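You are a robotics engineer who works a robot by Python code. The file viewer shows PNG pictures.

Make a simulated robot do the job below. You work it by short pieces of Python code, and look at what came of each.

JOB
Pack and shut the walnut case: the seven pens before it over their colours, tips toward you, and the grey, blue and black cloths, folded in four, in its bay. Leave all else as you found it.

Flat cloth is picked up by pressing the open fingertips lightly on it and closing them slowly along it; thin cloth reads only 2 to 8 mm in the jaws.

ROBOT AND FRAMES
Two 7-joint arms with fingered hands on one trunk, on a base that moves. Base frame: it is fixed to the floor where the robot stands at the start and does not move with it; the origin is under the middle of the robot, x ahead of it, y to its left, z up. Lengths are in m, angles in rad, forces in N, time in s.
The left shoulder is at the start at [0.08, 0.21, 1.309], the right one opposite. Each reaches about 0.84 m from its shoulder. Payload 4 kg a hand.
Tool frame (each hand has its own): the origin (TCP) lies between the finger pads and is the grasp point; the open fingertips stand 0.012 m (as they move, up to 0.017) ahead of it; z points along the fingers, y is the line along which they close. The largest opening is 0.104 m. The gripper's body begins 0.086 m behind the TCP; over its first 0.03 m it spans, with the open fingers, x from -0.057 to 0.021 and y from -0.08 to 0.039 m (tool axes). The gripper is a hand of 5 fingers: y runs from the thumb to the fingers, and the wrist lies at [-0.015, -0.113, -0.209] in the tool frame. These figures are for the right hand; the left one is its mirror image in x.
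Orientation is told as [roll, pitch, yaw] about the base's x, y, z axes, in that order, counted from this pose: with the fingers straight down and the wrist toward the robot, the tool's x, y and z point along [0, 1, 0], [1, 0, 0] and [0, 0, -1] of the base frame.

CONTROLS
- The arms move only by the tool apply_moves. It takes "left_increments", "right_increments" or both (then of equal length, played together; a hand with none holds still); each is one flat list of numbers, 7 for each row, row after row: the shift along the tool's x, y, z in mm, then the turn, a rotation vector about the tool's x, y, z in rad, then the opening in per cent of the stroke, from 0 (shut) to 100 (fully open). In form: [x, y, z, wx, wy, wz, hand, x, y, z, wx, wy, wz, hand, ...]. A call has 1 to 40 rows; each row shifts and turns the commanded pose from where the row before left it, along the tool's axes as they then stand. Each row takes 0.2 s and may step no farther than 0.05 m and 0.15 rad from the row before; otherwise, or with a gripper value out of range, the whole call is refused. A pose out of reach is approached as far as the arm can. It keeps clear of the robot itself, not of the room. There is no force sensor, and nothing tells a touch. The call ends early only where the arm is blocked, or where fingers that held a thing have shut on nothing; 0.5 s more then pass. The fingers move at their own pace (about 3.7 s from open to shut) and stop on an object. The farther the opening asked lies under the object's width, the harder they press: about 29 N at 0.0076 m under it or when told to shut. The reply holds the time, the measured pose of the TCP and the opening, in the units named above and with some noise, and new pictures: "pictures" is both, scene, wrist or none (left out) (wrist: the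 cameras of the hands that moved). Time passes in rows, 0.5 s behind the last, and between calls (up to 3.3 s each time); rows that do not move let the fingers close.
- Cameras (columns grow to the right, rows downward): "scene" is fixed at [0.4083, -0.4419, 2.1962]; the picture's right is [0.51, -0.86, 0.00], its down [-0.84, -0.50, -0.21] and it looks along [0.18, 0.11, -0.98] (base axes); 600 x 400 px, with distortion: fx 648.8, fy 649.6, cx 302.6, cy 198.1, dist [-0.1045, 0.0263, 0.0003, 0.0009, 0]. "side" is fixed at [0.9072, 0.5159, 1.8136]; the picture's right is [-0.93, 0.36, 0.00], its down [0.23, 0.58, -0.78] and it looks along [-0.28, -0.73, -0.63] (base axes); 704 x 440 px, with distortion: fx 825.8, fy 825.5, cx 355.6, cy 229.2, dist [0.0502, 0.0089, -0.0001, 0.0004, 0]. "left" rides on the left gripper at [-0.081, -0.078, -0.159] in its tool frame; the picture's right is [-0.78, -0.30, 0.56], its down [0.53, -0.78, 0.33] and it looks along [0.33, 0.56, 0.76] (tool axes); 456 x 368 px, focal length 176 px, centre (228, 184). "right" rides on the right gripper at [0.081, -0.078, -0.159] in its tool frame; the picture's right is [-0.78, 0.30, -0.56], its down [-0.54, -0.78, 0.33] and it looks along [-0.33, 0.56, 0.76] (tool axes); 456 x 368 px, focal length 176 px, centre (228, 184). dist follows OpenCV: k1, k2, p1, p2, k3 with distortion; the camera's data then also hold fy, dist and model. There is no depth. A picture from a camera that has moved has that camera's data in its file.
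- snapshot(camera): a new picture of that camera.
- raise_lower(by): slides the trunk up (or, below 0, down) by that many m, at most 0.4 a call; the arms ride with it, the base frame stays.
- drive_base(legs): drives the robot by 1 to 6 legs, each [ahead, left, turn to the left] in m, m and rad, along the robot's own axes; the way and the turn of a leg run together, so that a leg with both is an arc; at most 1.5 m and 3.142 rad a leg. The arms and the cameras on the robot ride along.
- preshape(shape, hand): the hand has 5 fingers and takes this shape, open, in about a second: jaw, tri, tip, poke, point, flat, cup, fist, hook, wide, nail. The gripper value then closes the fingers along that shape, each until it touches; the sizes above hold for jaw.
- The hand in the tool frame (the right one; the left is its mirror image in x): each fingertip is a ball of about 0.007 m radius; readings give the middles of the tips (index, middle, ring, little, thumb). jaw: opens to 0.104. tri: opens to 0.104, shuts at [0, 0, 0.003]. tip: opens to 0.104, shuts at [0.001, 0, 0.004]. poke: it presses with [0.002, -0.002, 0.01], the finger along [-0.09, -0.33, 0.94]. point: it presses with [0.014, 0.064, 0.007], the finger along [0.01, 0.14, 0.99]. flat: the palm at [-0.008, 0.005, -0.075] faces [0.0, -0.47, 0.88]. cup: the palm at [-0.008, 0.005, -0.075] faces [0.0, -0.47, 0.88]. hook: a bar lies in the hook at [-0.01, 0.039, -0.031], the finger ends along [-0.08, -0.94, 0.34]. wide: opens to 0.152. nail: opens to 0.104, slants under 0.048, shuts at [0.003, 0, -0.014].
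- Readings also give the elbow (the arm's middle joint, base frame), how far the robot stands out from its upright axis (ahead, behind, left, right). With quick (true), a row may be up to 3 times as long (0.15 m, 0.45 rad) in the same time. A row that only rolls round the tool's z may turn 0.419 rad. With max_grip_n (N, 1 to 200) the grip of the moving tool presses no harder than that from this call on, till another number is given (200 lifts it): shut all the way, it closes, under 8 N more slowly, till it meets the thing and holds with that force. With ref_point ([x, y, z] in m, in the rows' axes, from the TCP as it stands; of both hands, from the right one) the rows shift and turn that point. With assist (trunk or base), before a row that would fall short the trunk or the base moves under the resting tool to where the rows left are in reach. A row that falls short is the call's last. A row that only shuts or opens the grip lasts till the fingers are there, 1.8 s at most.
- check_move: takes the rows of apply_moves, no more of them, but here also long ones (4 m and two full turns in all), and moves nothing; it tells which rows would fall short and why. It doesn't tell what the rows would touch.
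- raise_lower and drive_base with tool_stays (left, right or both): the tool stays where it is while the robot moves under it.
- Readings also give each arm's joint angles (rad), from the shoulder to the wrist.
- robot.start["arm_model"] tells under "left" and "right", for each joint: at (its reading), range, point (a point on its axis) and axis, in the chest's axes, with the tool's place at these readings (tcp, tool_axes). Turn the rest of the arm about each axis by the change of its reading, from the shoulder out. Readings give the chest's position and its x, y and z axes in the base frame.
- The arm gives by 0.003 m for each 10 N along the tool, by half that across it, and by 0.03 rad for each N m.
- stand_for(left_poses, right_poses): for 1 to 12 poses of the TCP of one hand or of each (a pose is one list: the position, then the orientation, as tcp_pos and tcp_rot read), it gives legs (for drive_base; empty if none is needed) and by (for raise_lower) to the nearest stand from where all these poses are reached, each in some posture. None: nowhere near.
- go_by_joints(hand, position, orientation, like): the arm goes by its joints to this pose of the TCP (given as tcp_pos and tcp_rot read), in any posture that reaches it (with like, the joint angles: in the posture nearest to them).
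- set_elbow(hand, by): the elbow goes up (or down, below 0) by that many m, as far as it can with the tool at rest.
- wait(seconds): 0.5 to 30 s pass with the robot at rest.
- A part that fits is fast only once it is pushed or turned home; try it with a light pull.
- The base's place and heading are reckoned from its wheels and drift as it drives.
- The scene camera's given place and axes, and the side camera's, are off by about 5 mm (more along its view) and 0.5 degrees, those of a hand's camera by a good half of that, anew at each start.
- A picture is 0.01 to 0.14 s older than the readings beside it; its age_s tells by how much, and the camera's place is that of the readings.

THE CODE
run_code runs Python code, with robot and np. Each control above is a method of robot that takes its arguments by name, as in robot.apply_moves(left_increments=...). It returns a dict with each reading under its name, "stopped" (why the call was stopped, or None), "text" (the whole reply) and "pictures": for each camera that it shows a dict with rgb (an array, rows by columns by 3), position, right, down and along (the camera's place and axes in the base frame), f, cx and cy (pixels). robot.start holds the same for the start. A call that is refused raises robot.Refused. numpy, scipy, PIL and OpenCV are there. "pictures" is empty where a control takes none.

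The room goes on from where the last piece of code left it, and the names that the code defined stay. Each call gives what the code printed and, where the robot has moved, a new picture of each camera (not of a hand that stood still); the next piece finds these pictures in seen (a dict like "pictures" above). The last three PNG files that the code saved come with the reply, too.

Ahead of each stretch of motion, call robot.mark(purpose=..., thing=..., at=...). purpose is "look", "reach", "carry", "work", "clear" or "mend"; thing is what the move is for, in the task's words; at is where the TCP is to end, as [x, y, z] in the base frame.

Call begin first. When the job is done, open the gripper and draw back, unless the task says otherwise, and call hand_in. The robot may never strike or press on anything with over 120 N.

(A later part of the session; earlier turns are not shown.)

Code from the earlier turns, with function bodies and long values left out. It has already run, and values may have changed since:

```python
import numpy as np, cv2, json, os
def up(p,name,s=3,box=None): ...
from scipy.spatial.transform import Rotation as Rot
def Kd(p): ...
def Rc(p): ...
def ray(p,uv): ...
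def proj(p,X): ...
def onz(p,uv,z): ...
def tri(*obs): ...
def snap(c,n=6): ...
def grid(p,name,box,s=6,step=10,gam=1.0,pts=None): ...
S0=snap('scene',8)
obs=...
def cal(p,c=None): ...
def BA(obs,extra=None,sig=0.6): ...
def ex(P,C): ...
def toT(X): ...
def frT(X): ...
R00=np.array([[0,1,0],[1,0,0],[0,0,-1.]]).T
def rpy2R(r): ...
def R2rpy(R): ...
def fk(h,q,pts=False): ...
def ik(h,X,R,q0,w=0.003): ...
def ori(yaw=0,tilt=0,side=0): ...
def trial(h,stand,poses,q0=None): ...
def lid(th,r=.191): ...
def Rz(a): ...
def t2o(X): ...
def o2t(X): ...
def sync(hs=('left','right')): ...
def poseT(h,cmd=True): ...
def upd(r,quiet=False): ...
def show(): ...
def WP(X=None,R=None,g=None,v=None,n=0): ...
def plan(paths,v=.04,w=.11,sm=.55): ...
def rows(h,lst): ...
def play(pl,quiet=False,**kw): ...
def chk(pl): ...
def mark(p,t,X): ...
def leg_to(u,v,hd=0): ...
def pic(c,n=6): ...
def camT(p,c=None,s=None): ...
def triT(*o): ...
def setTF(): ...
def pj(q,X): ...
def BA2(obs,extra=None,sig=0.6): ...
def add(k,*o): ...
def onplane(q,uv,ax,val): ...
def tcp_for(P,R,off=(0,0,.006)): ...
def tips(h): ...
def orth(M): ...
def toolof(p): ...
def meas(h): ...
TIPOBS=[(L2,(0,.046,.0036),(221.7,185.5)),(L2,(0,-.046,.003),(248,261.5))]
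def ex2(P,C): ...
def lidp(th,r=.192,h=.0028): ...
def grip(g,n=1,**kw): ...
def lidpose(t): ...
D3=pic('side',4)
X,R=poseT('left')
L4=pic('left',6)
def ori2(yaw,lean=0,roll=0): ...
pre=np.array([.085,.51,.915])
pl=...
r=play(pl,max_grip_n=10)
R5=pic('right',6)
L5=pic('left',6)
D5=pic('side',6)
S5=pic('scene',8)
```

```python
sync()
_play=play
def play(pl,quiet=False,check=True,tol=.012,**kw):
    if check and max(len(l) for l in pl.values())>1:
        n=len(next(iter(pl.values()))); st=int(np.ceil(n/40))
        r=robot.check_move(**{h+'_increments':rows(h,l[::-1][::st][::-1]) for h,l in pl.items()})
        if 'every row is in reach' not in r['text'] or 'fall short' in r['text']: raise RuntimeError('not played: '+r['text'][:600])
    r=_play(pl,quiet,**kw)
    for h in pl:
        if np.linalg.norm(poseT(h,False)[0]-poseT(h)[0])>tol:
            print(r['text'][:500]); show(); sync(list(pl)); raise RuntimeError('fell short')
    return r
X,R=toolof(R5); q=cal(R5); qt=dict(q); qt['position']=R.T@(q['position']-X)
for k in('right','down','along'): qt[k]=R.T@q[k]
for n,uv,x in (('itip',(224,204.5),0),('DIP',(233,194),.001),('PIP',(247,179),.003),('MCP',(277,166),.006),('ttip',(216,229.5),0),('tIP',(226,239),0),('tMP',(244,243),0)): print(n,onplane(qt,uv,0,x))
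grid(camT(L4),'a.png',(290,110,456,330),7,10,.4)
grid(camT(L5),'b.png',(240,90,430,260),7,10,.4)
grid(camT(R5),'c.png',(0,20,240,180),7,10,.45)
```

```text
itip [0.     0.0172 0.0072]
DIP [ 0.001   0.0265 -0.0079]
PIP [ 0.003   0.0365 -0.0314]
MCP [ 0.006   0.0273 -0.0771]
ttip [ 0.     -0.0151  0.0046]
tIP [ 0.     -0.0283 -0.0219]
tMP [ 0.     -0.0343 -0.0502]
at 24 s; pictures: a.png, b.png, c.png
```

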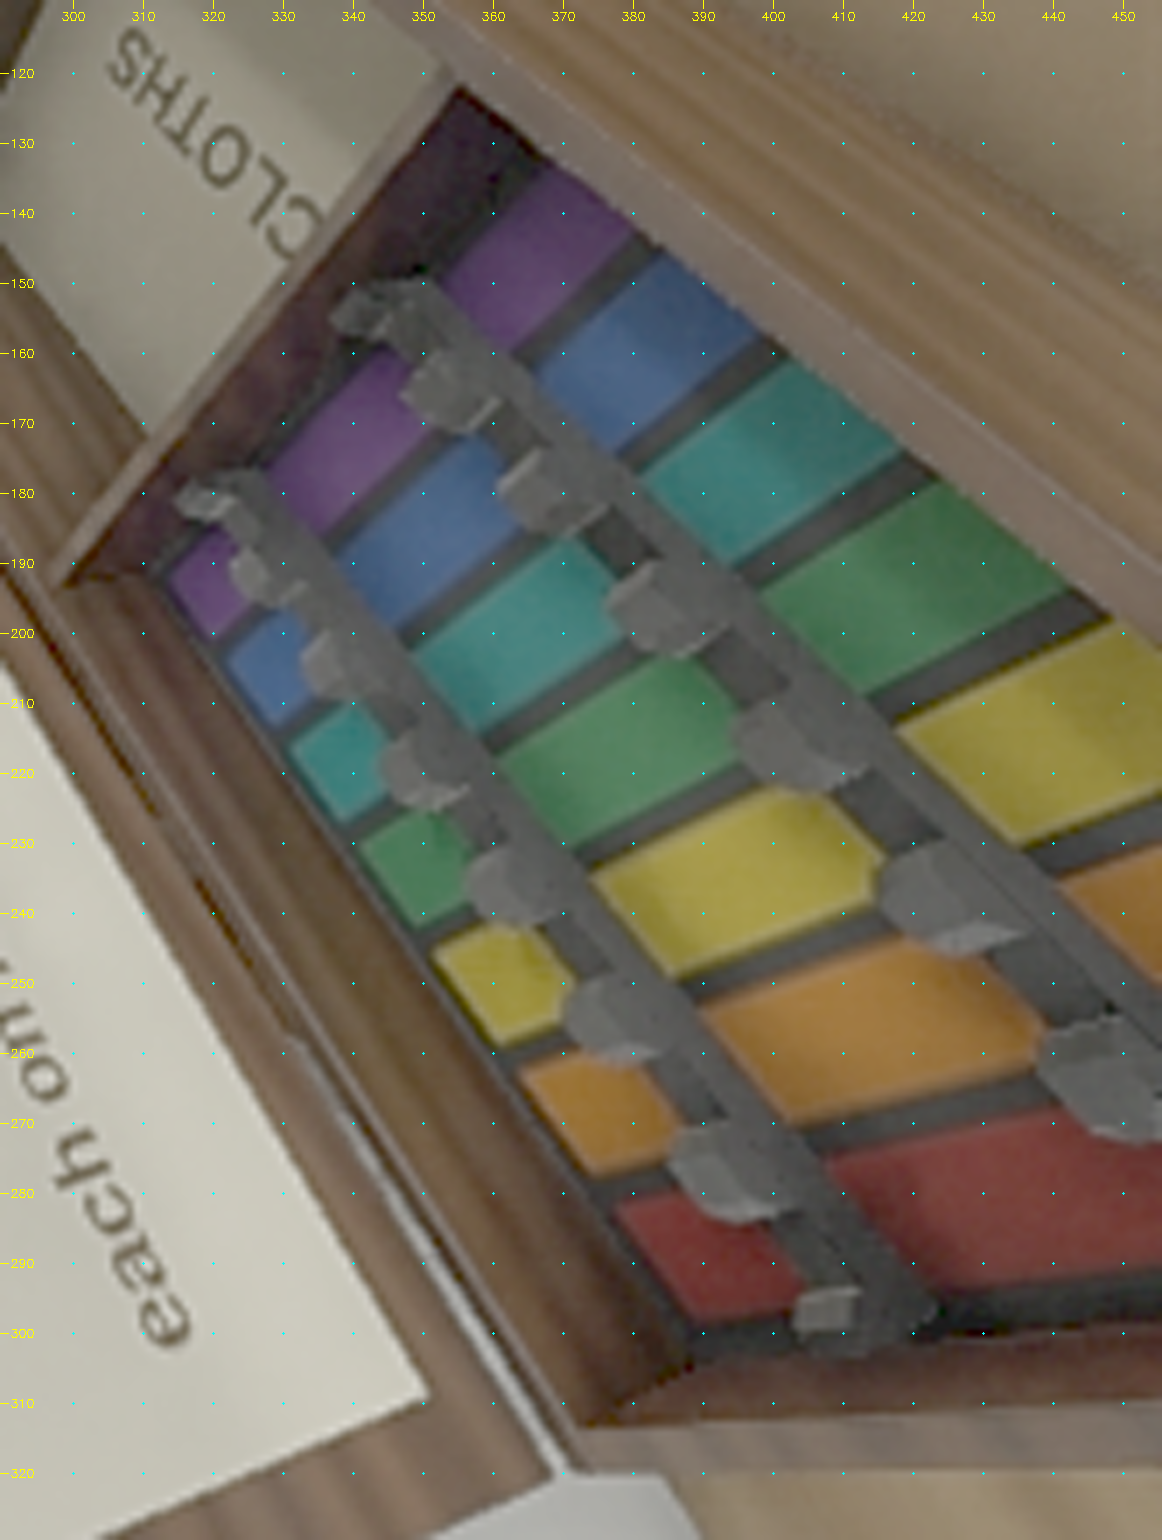

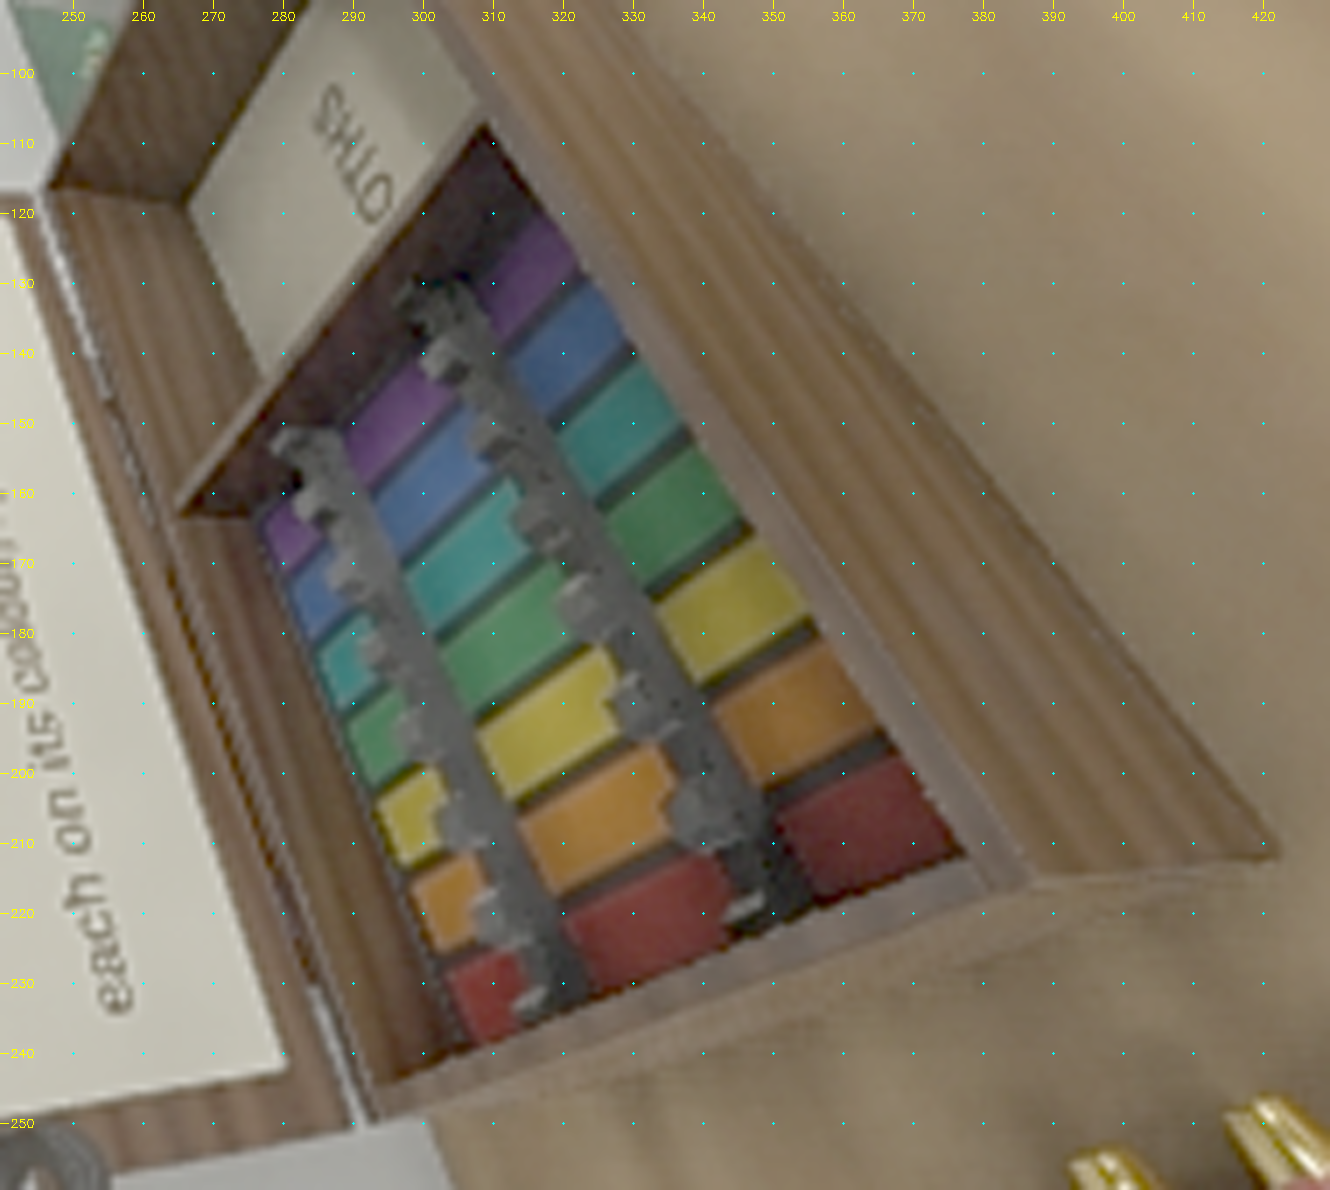

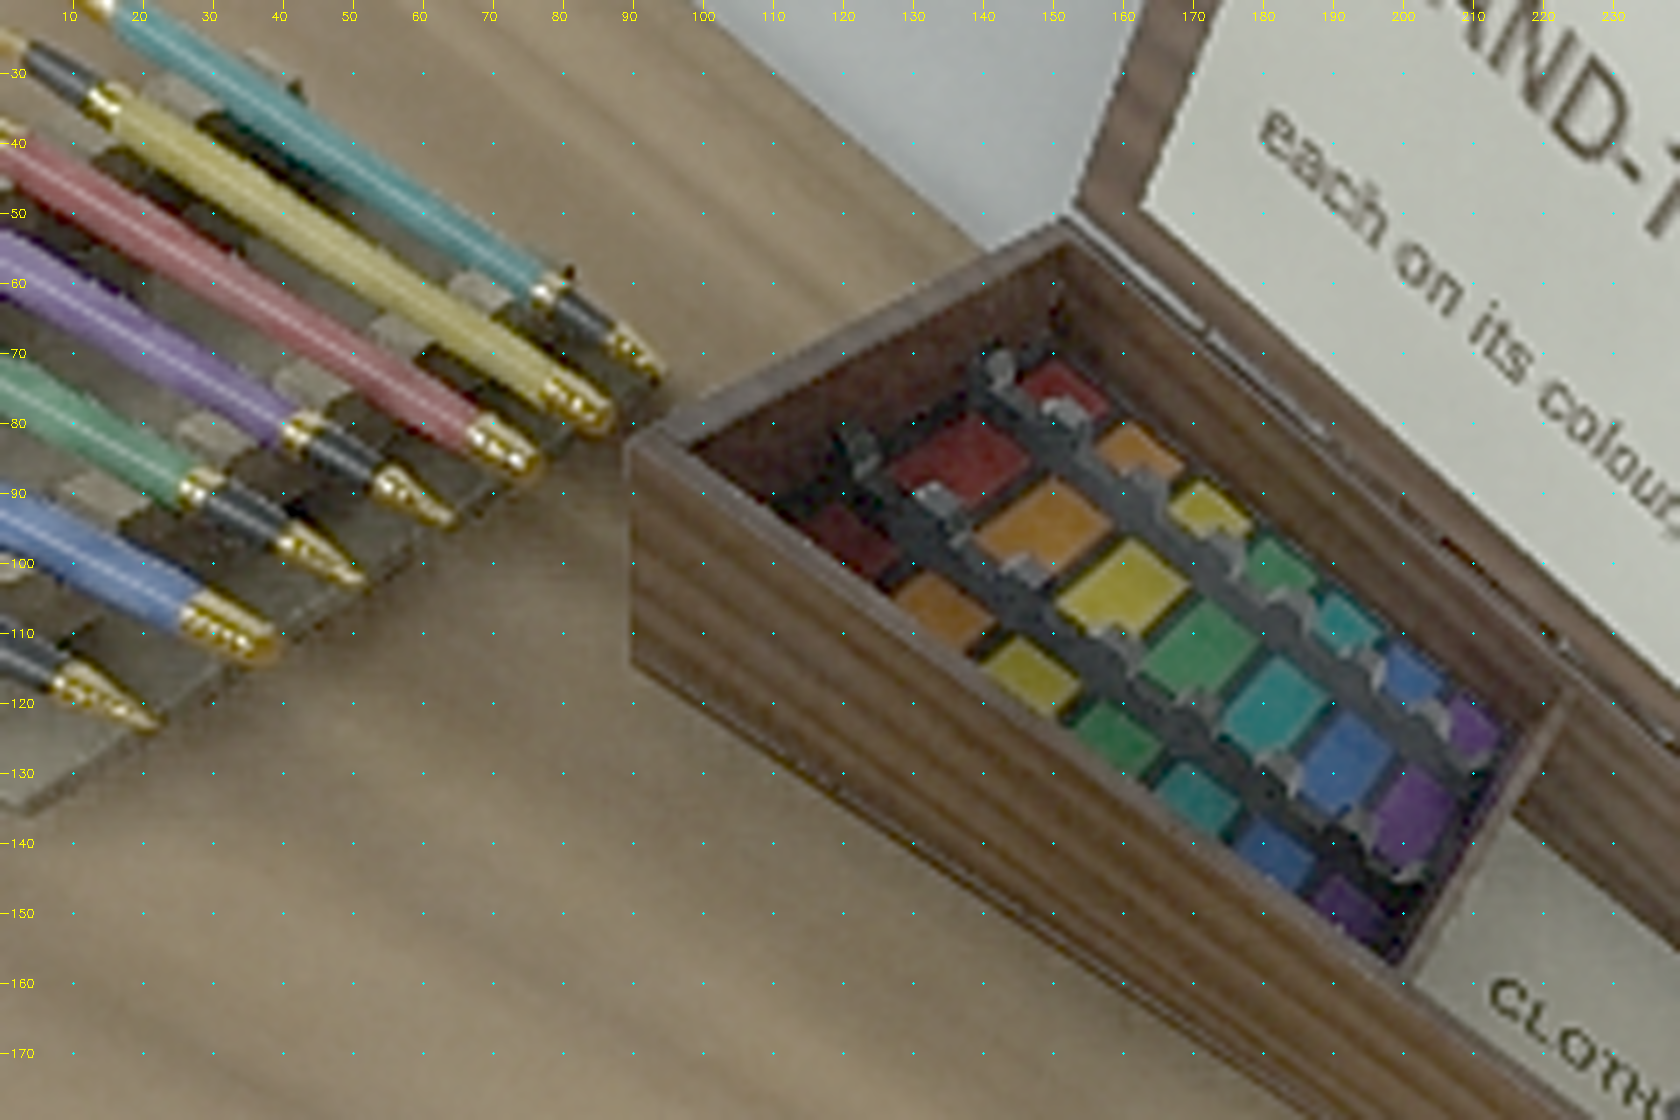

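```python
add('yBL',(S5,(419.7,132)),(L4,(361,259)),(L5,(298.5,213.5)),(D5,(136.3,332)),(R5,(171.5,87.7)))
add('yBR',(S5,(427.5,138.3)),(L4,(351.5,245)),(L5,(293.5,204.5)),(D5,(135.7,322.7)),(R5,(178.3,94.3)))
add('oBL',(S5,(409,123.7)),(L4,(374.7,277.5)),(L5,(302,225.5)),(R5,(161,79.7)))
add('oBR',(S5,(416.7,130)),(L4,(364,262.7)),(L5,(298.5,216)),(R5,(168.7,86)))
add('pBL',(S5,(461.5,164.3)),(L4,(320,200.3)),(D5,(134.7,284.5)))
add('pBR',(S5,(469.3,170.5)),(L4,(313.7,192.5)),(D5,(134.5,275.5)))
add('divF',(L4,(355,121.7)),(L5,(308.7,107)),(S5,(429.5,227.5)),(R5,(199,157.3)))
add('divB',(L4,(298.3,193)),(L5,(265,163)),(D5,(127.3,259)))
add('inFL',(S5,(350.5,166)),(R5,(98,83.3)),(L5,(377.5,211.7)))
add('inBL',(S5,(400,106.5)),(R5,(152,54.3)),(L5,(293,244.7)),(L4,(372.3,313.3)))
add('bayBR',(S5,(536.5,226.3)),(D5,(132.5,224.5)),(L5,(266,118.7)))
add('caseBFL',(R5,(89.7,114.3)),(L5,(422.5,212)))
add('orangeTip',(R5,(23,123.3))); add('tealTip',(R5,(94.5,74.7))); add('rackFR',(R5,(3.5,136.3)))
TIPOBS+=[(R5,(0.0003,.0162,.0035),(224.3,204.7)),(R5,(0,-.0168,.0025),(216,230))]
WT=BA2(obs,ex2)
for k in list(WT)[-11:]+['caseBFL','caseTFL','caseTBL','caseTFR','orangeTip','orangeEnd','tealTip','rackFR','rackFL']: print(k,WT[k],[np.round(pj(camT(p),WT[k])-uv,1).tolist() for p,uv in obs[k]][-5:])
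for a,b in zip([(449.5,176.5),(439.5,168.5),(429,160),(418,152.5),(407.5,144.5),(431.5,200.5),(420.5,192.5),(410,184.3),(398.7,176),(388,167.5)],[(159.5,272),(160,283.5),(160.5,295),(161,307.3),(162,320),(199,266.7),(200,277.5),(201.3,289),(202.7,300.5),(204.5,313)]): print('peg',triT((S5,a),(D5,b))[0])
```

```text
cost 28.229111761547045 {'scene': array([ 0.0018,  0.001 ,  0.0049,  0.0053, -0.0067,  0.0034]), 'side': array([-0.0019,  0.0036, -0.0011,  0.0015,  0.0006,  0.0016]), 'left': array([-0.0012, -0.0006,  0.0034,  0.0006,  0.0005, -0.0017]), 'right': array([ 0.0032,  0.0005, -0.0005, -0.0003, -0.0032, -0.0011])} {0: array([0., 0., 0.]), 1: array([-0.0008, -0.0027,  0.0034])}
yBL [0.3633 0.3438 0.8767] [[-0.4, -0.0], [0.0, -0.3], [-1.0, -0.1], [-0.2, -0.0], [-0.5, 0.4]]
yBR [0.3637 0.3218 0.876 ] [[0.0, -0.1], [0.2, 0.5], [0.4, -0.2], [-0.1, -0.2], [0.3, 0.3]]
oBL [0.3637 0.3718 0.8764] [[-0.1, 0.2], [-0.6, -0.1], [0.5, 0.4], [-0.1, -0.1]]
oBR [0.3629 0.3502 0.8771] [[0.1, 0.2], [-0.1, 0.2], [0.1, 0.1], [-0.0, 0.1]]
pBL [0.3634 0.2311 0.8759] [[0.1, 0.3], [0.1, 0.5], [-0.0, -0.0]]
pBR [0.3628 0.2108 0.8778] [[0.1, -0.0], [-0.1, 0.0], [0.1, 0.1]]
divF [0.2038 0.2054 0.9123] [[0.2, 0.3], [-0.2, -0.6], [0.3, -0.0], [-0.5, 0.0]]
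divB [0.3694 0.2016 0.9076] [[-0.7, 0.1], [0.1, -0.2], [0.1, 0.2]]
inFL [0.203  0.4073 0.913 ] [[0.2, -0.2], [-0.5, 0.2], [-0.1, -0.2]]
inBL [0.3681 0.4063 0.913 ] [[-0.1, 0.2], [0.8, -0.4], [0.5, 0.6], [-0.1, -0.1]]
bayBR [0.3683 0.0237 0.8437] [[-0.1, 0.2], [-0.0, -0.2], [0.2, 0.7]]
caseBFL [0.1953 0.4141 0.8356] [[0.1, -1.0], [0.0, 0.0], [-0.6, -0.0], [0.3, -0.1], [0.3, -0.8]]
caseTFL [0.1957 0.4146 0.9235] [[-0.8, 0.4], [-0.4, -0.2], [-0.6, 0.2], [0.5, 0.0], [-0.1, 0.4]]
caseTBL [0.3767 0.414  0.923 ] [[0.4, 0.2], [-0.1, -0.8], [0.2, -0.6], [-0.3, 0.2], [0.1, -0.7]]
caseTFR [0.1966 0.0157 0.9233] [[-0.5, -0.0], [-0.7, -0.2], [0.2, -0.6]]
orangeTip [0.103  0.4427 0.8564] [[-0.1, 0.0], [-0.2, 0.4], [1.6, -1.2], [0.0, -0.1], [-0.5, 0.1]]
orangeEnd [0.0888 0.5774 0.8577] [[-0.3, -0.2], [0.1, -0.3], [0.1, 0.7], [0.1, -1.1]]
tealTip [0.2688 0.4601 0.8577] [[0.6, 0.5], [0.1, 0.3], [0.3, 0.1], [-0.0, -1.9]]
rackFR [0.0808 0.4526 0.8355] [[-0.1, 0.0], [-0.1, -0.1], [-0.7, 0.4], [0.1, 0.3], [0.4, -0.4]]
rackFL [0.0691 0.5603 0.8353] [[0.4, -0.2], [0.0, -0.1], [0.1, 0.1], [-0.0, 0.1], [0.1, 0.4]]
peg [0.3191 0.2363 0.899 ]
peg [0.3199 0.2626 0.8971]
peg [0.3204 0.2905 0.8973]
peg [0.3202 0.3178 0.8955]
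peg [0.3203 0.3453 0.8944]
peg [0.2551 0.2351 0.8971]
peg [0.2549 0.2626 0.8968]
peg [0.2552 0.2898 0.8959]
peg [0.2547 0.3184 0.8967]
peg [0.2547 0.3467 0.8962]
at 24 s; pictures: none, as the robot has not moved
```

```python
ZP=.8578
ends={'teal':((296,101.7),(347.7,133.8)),'yellow':((342,145),(290.5,112.7)),'red':((335.3,155.2),(283.3,122.7)),'purple':((274.3,132.5),(327.5,165.5)),'green':((267.3,142.7),(320.5,176.5)),'blue':((313.3,187.5),(260,153.3)),'orange':((252.8,163.8),(306,198))}
qs=camT(S0); PEN={}
for k,(a,b) in ends.items():
    A,B=onz(qs,a,ZP),onz(qs,b,ZP); d=(B-A)*np.sign((B-A)[1]); PEN[k]=(A+B)/2; print(k,PEN[k],'len %.4f'%np.linalg.norm(d),'yaw %.1f'%np.degrees(np.arctan2(-d[0],d[1])),'tip','left' if B[1]>A[1] else 'right')
SLOT={k:np.array([.2865,.389-.028*i,.895]) for i,k in enumerate(['red','orange','yellow','green','teal','blue','purple'])}
Rk=ori2(6,-12); pre=PEN['teal']+[0,0,.04]
mark('reach','teal pen',PEN['teal'])
upd(robot.preshape(shape='tri',hand='left'),True)
r=play(plan({'left':[WP([.24,.49,.99],ori2(-15,0),22),WP(pre+[0,0,.02],Rk),WP(pre,v=.015)]},w=.12),max_grip_n=10); print(r['left_fingertips'])
L6=pic('left',6)
pp=np.array([PEN[k]+s*np.array([-.1045,.9945,0]) for k in PEN for s in(-.03,0,.03)])
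grid(camT(L6),'a.png',(130,130,400,368),5,10,.6,np.vstack([tips('left')[[0,1,4]],pp]))
```

```text
teal [0.2618 0.5277 0.8578] len 0.1328 yaw 6.0 tip right
yellow [0.2346 0.5213 0.8578] len 0.1321 yaw 5.9 tip left
red [0.2076 0.5186 0.8578] len 0.1327 yaw 6.1 tip left
purple [0.1788 0.5185 0.8578] len 0.1350 yaw 6.4 tip right
green [0.1513 0.5152 0.8578] len 0.1355 yaw 5.9 tip right
blue [0.1232 0.5121 0.8578] len 0.1357 yaw 5.8 tip left
orange [0.0959 0.5095 0.8578] len 0.1350 yaw 5.9 tip right
left T [0.2614 0.5271 0.8974] dcmd mm [-0.4 -0.6 -0.4] rot err 0.006 gap 0.0216 q [-0.93  0.46  0.83  1.51 -0.41 -1.39  0.17] elb [-0.1   0.55  1.03]
right T [0.0558 0.1668 1.0284] dcmd mm [ 0.1  0.3 -0.1] rot err 0.001 gap 0.0239 q [ 0.95 -0.26 -0.13  2.52  0.48 -1.75 -0.64] elb [-0.21  0.31  1.02]
t 29.6 chest [-0.2338  0.4435  1.309 ]
[[-0.0094, 0.0177, 0.0041], [0.0089, 0.0192, 0.004], [0.0246, -0.0065, -0.0558], [0.0359, -0.0087, -0.0622], [-0.0004, -0.0198, 0.0036]]
at 30 s; pictures: scene, left, side, a.png
```

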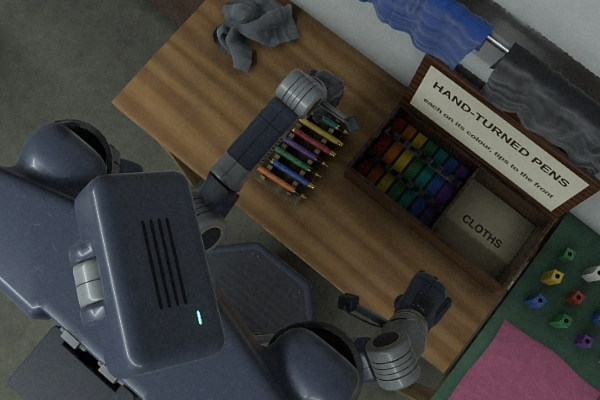

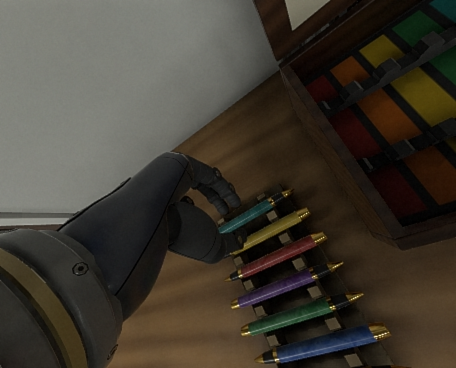

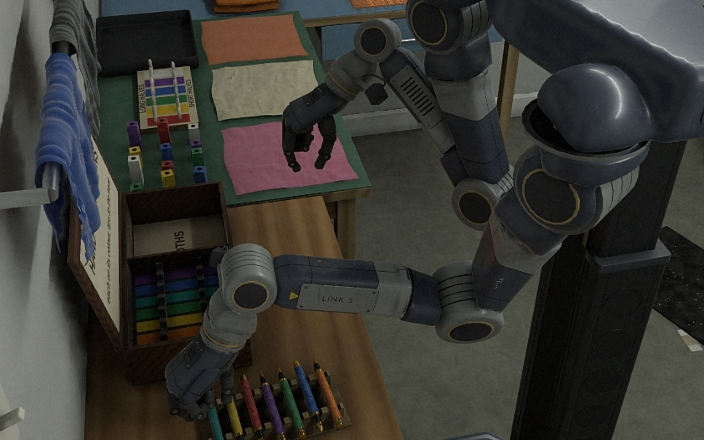

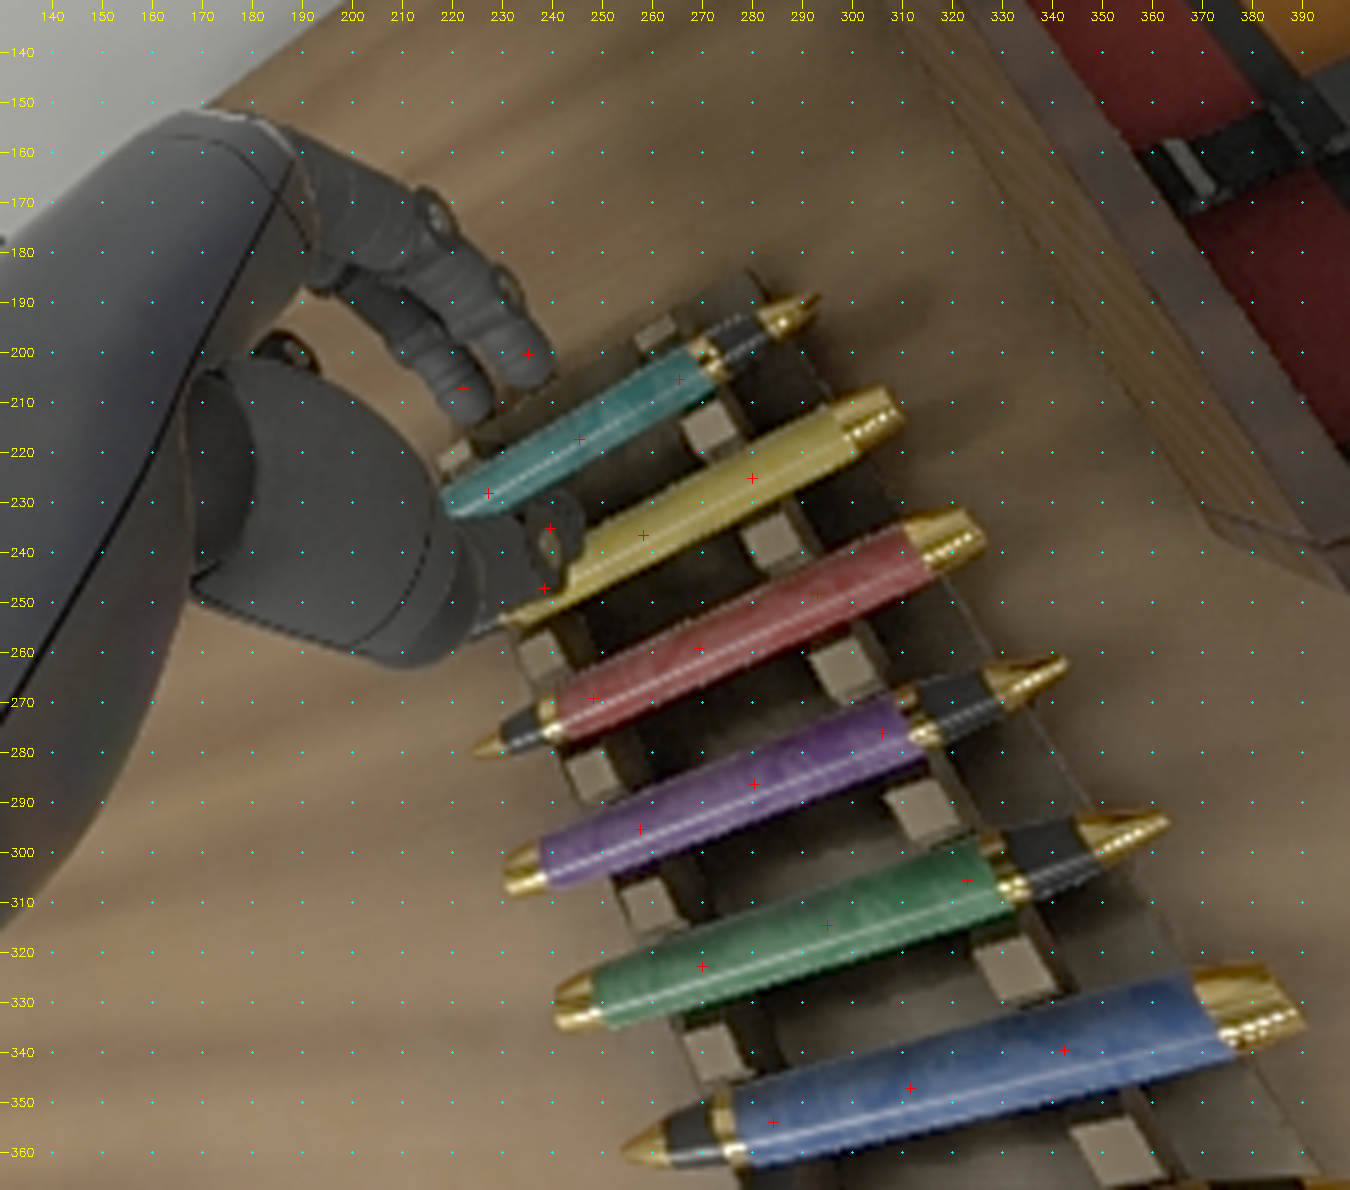

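```python
UR=np.array([.9945,.1045,0]); Z=np.array([0,0,1.])
def tcpb(P,R): return tcp_for(P,R,(0,-.0004,.004))
def pick(h,k,lean=-12,off=.002,g=18):
    R=ori2(6,lean); P=PEN[k]+Z*.0005
    play(plan({h:[WP(tcpb(P+UR*off+Z*.015,R),R,g,v=.02),WP(tcpb(P+UR*off,R),v=.009)]}),quiet=True)
    r=play({h:[(tcpb(P,R),R,10),(tcpb(P,R),R,0)]},max_grip_n=10,quiet=True)
    print(k,'gap',r[h+'_finger_gap'],np.array(r[h+'_fingertips'])[[0,1,4]].tolist())
    return R
R=pick('left','teal')
L7=pic('left',3); grid(camT(L7),'a.png',(130,130,330,300),5,10,.6,tips('left')[[0,1,4]])
```

```text
teal gap 0.0068 [[-0.0095, 0.0095, 0.0038], [0.0094, 0.0112, 0.0038], [0.0004, -0.0114, 0.0023]]
at 33 s; pictures: scene, left, side, a.png
```

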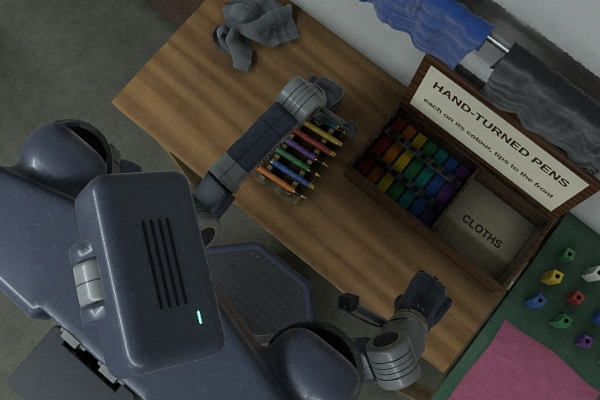

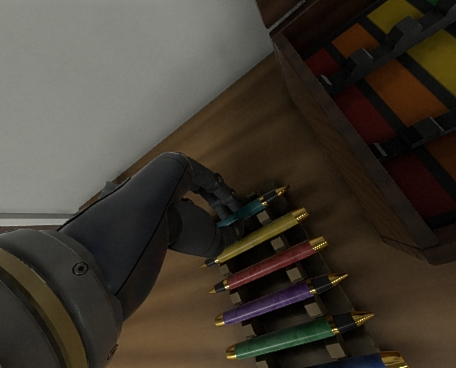

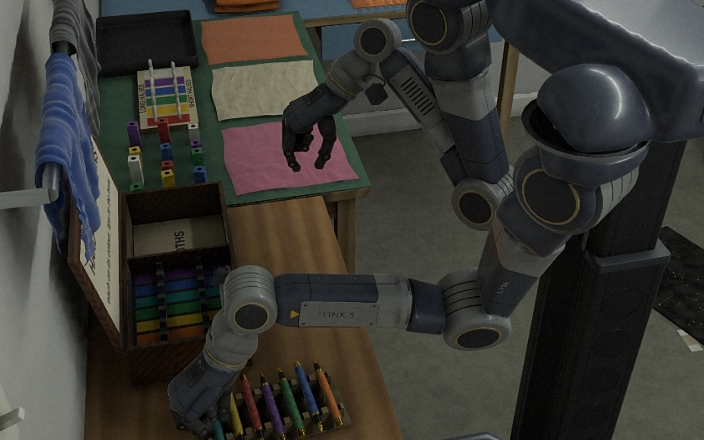

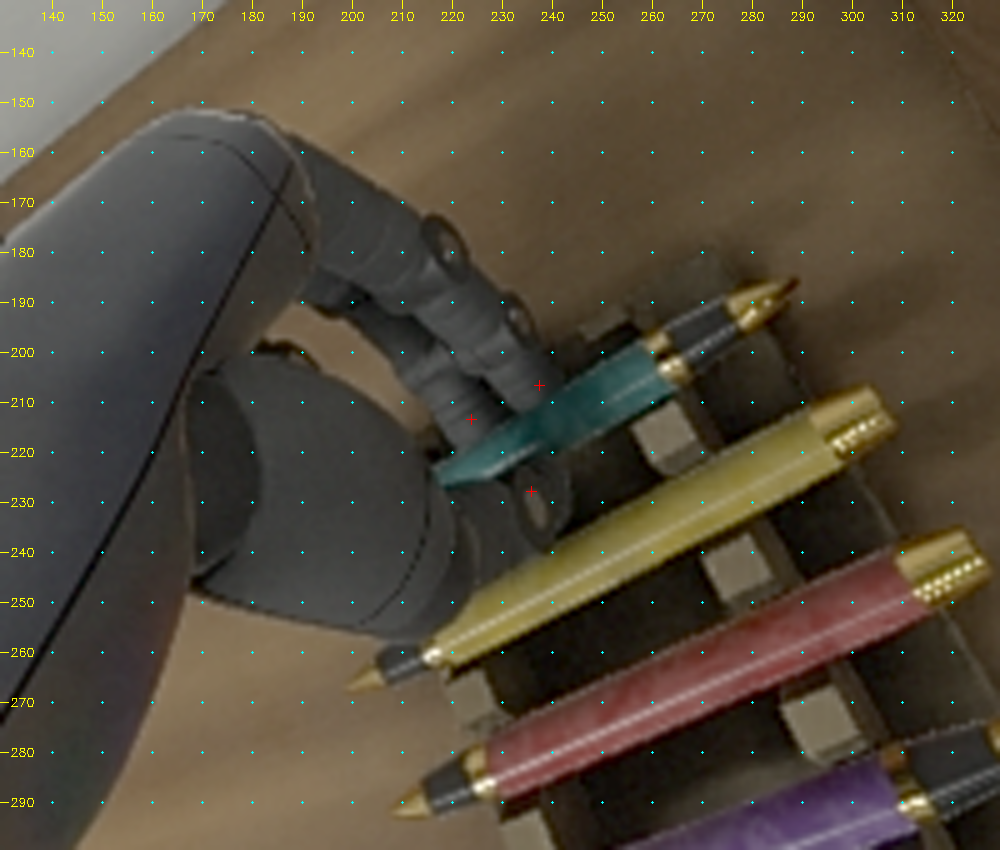

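```python
YAW={'teal':-90,'purple':-90,'green':-90,'orange':-90,'yellow':90,'red':90,'blue':90}
def carry(h,k,lean=0,dv=0,hov=.028,play_=True):
    R0_=poseT(h)[1]; P=PEN[k]; R1=ori2(YAW[k],lean); Sx=SLOT[k]+[0,dv,0]; y=YAW[k]
    wps=[WP(tcpb(P+Z*.03,R0_),v=.015),WP([P[0]*.7+.3*.27,P[1]-.02,.945],ori2(6+(y-6)*.22,-6)),WP([.275,(Sx[1]*.65+.35*P[1]),.965],ori2(6+(y-6)*.8,lean*.7)),WP(tcpb(Sx+Z*.05,R1),R1),WP(tcpb(Sx+Z*hov,R1),v=.015)]
    pl=plan({h:wps},w=.125)
    if not play_: return pl
    mark('carry',k+' pen',Sx)
    return play(pl)
r=carry('left','teal')
def slotpts(k): return np.array([SLOT[k]+[du,dv,.8765-.895] for du in(-.0765,-.045,0,.045,.0765) for dv in(-.011,.011)])
def heldpts(h):
    X,R=poseT(h,False); return np.array([X+R@np.array([s,-.0004,.004]) for s in(-.0675,-.03,.03,.0675)])
L8=pic('left',4); D8=pic('side',4); S8=pic('scene',4)
grid(camT(L8),'a.png',(130,110,380,320),6,10,.5,np.vstack([slotpts('teal'),heldpts('left')]))
grid(camT(D8),'b.png',(110,200,270,360),6,10,.5,np.vstack([slotpts('teal'),heldpts('left')]))
grid(camT(S8),'c.png',(360,110,490,240),7,10,.5,np.vstack([slotpts('teal'),heldpts('left')]))
```

```text
left T [0.2856 0.2755 0.9267] dcmd mm [-0.9 -1.1 -0.3] rot err 0.005 gap 0.007 q [-0.7   0.95  0.5   0.67  0.21 -1.33 -1.26] elb [0.02 0.5  1.12]
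right T [0.0558 0.1663 1.0284] dcmd mm [ 0.1 -0.2 -0.1] rot err 0.001 gap 0.0239 q [ 0.95 -0.26 -0.13  2.53  0.48 -1.75 -0.64] elb [-0.21  0.31  1.02]
t 36.9 chest [-0.2332  0.4428  1.3087]
at 37 s; pictures: scene, left, side, a.png, b.png, c.png
```

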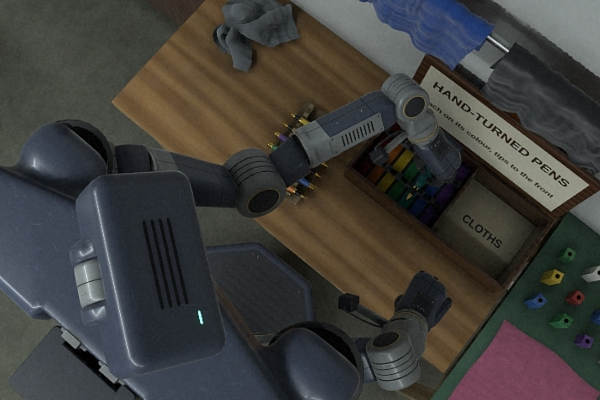

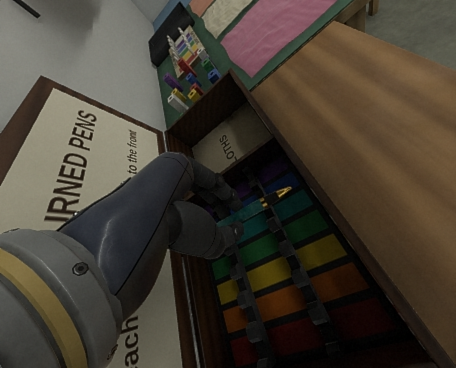

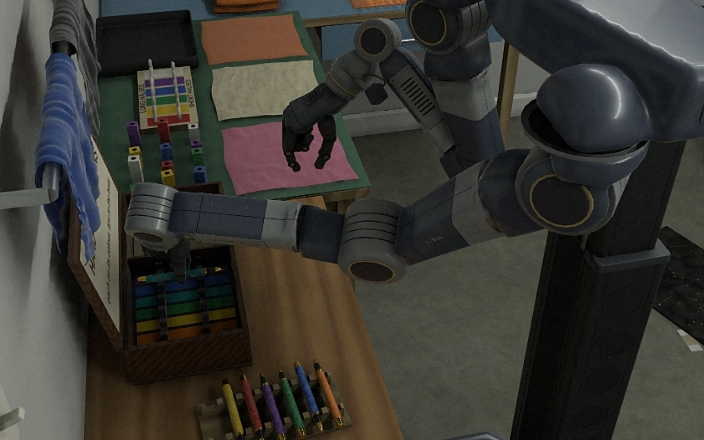

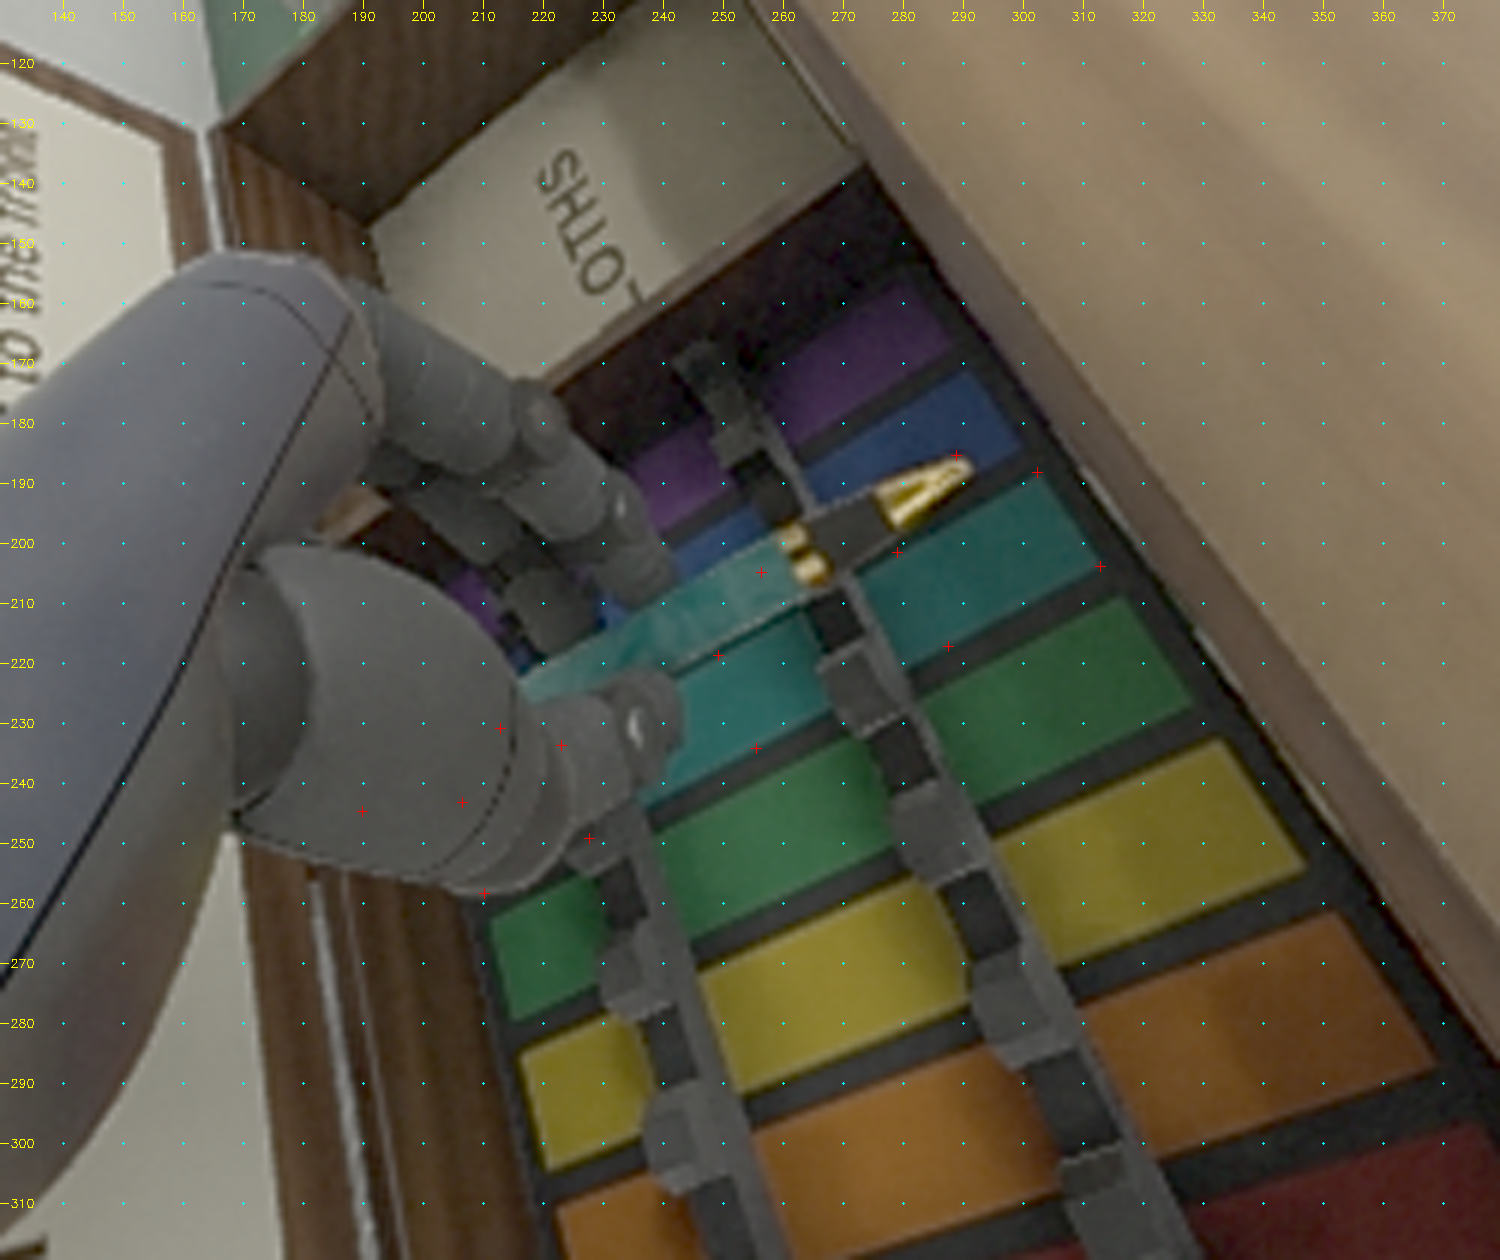

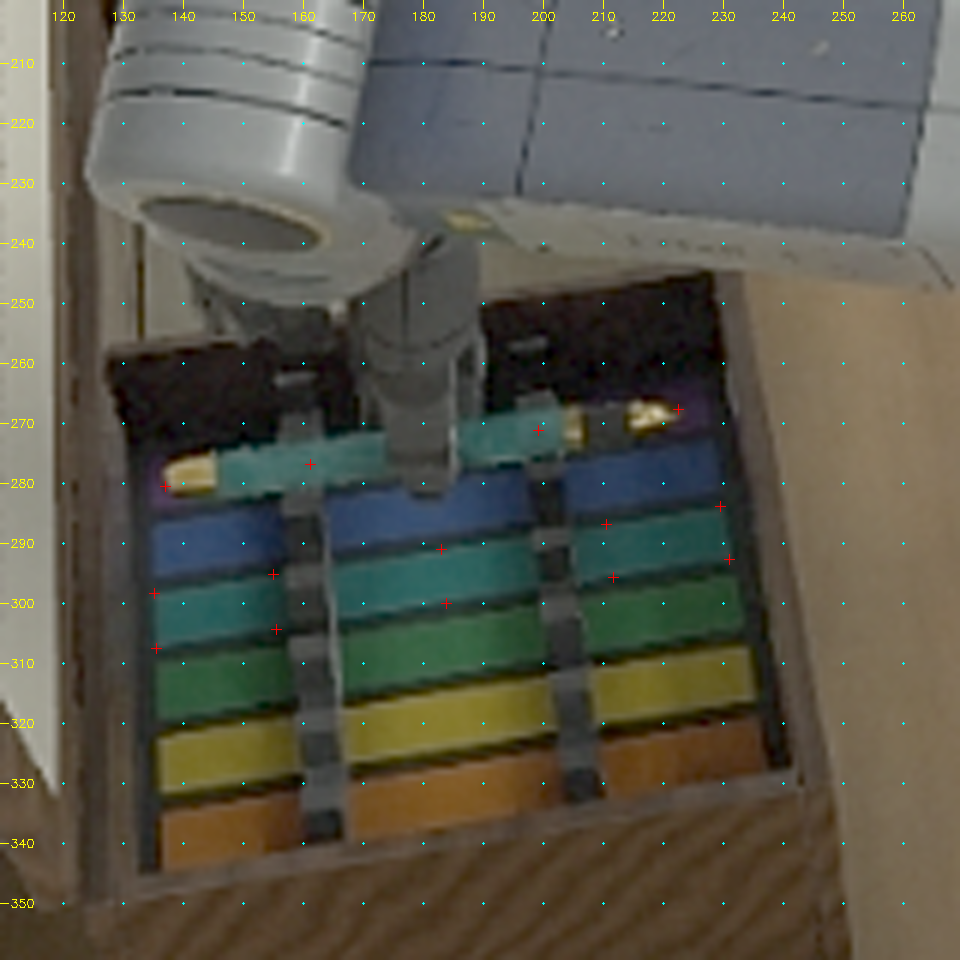

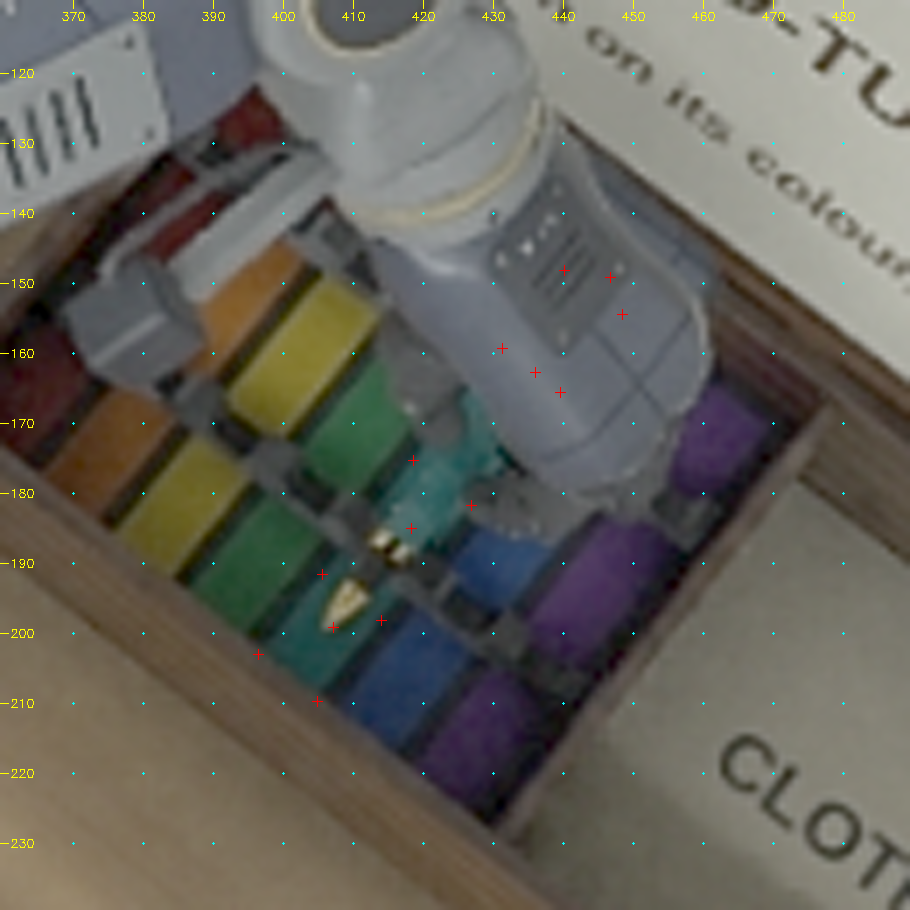

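```python
q=camT(L8)
for uv,v in(((292.7,262),.333),((310,293.5),.361),((279.5,235.5),.305),((241.5,285),.333)): print(onplane(q,uv,1,v))
print(triT((L8,(291.5,186.5)),(D8,(222.7,268))), heldpts('left')[0])
```

```text
[0.257  0.333  0.8867]
[0.2521 0.361  0.9003]
[0.2566 0.305  0.889 ]
[0.3269 0.333  0.8777]
(array([0.2172, 0.2788, 0.9245]), [array([-0.8,  0.3]), array([0.5, 0. ])]) [0.2181 0.2759 0.9229]
at 37 s; pictures: none, as the robot has not moved
```

```python
def place(h,k,dv=0,dz=0,g=17,du=0):
    R=poseT(h)[1]; Sx=SLOT[k]+[du,dv,dz]
    play(plan({h:[WP(tcpb(Sx+Z*.008,R),v=.015),WP(tcpb(Sx,R),v=.006)]}),quiet=True)
    mark('clear',k+' pen',Sx+Z*.06)
    r=grip({h:g},quiet=True); print('open',r[h+'_finger_gap'])
place('left','teal',dv=0)
D9=pic('side',3); grid(camT(D9),'b.png',(110,200,270,360),5,10,.5,slotpts('teal'))
WAIT={'left':(np.array([.19,.71,.97]),ori2(-45,0)),'right':(np.array([.16,.12,.99]),ori2(45,0))}
def swapLR(k,ln=-10):
    X,R=poseT('left'); P=PEN[k]
    return plan({'left':[WP(X+Z*.025,v=.012),WP([.26,X[1]+.05,.975],ori2(-85,0)),WP([.21,.6,.985],ori2(-60,0)),WP(*WAIT['left']),WP()],
             'right':[WP(g=18),WP([.15,.17,1.0],ori2(10,0)),WP([P[0]-.03,.38,.975],ori2(8,-5)),WP(P+[-.002,-.01,.075],ori2(6,ln)),WP(P+Z*.04,v=.02)]},w=.12)
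r=chk(swapLR('yellow'))
```

```text
open 0.0169
19 rows: every row is in reach
left fingertips at the last pose, as now bent (base frame): [[0.78, -0.079, 0.965], [0.795, -0.068, 0.965], [0.794, -0.04, 1.027], [0.804, -0.033, 1.033], [0.768, -0.047, 0.966]]
right fingertips at the last pose, as now bent (base frame): [[0.813, -0.254, 0.889], [0.8, -0.262, 0.943], [0.798, -0.278, 0.953], [0.797, -0.29, 0.959], [0.776, -0.252, 0.897]]
at 39 s; pictures: scene, left, side, b.png
```

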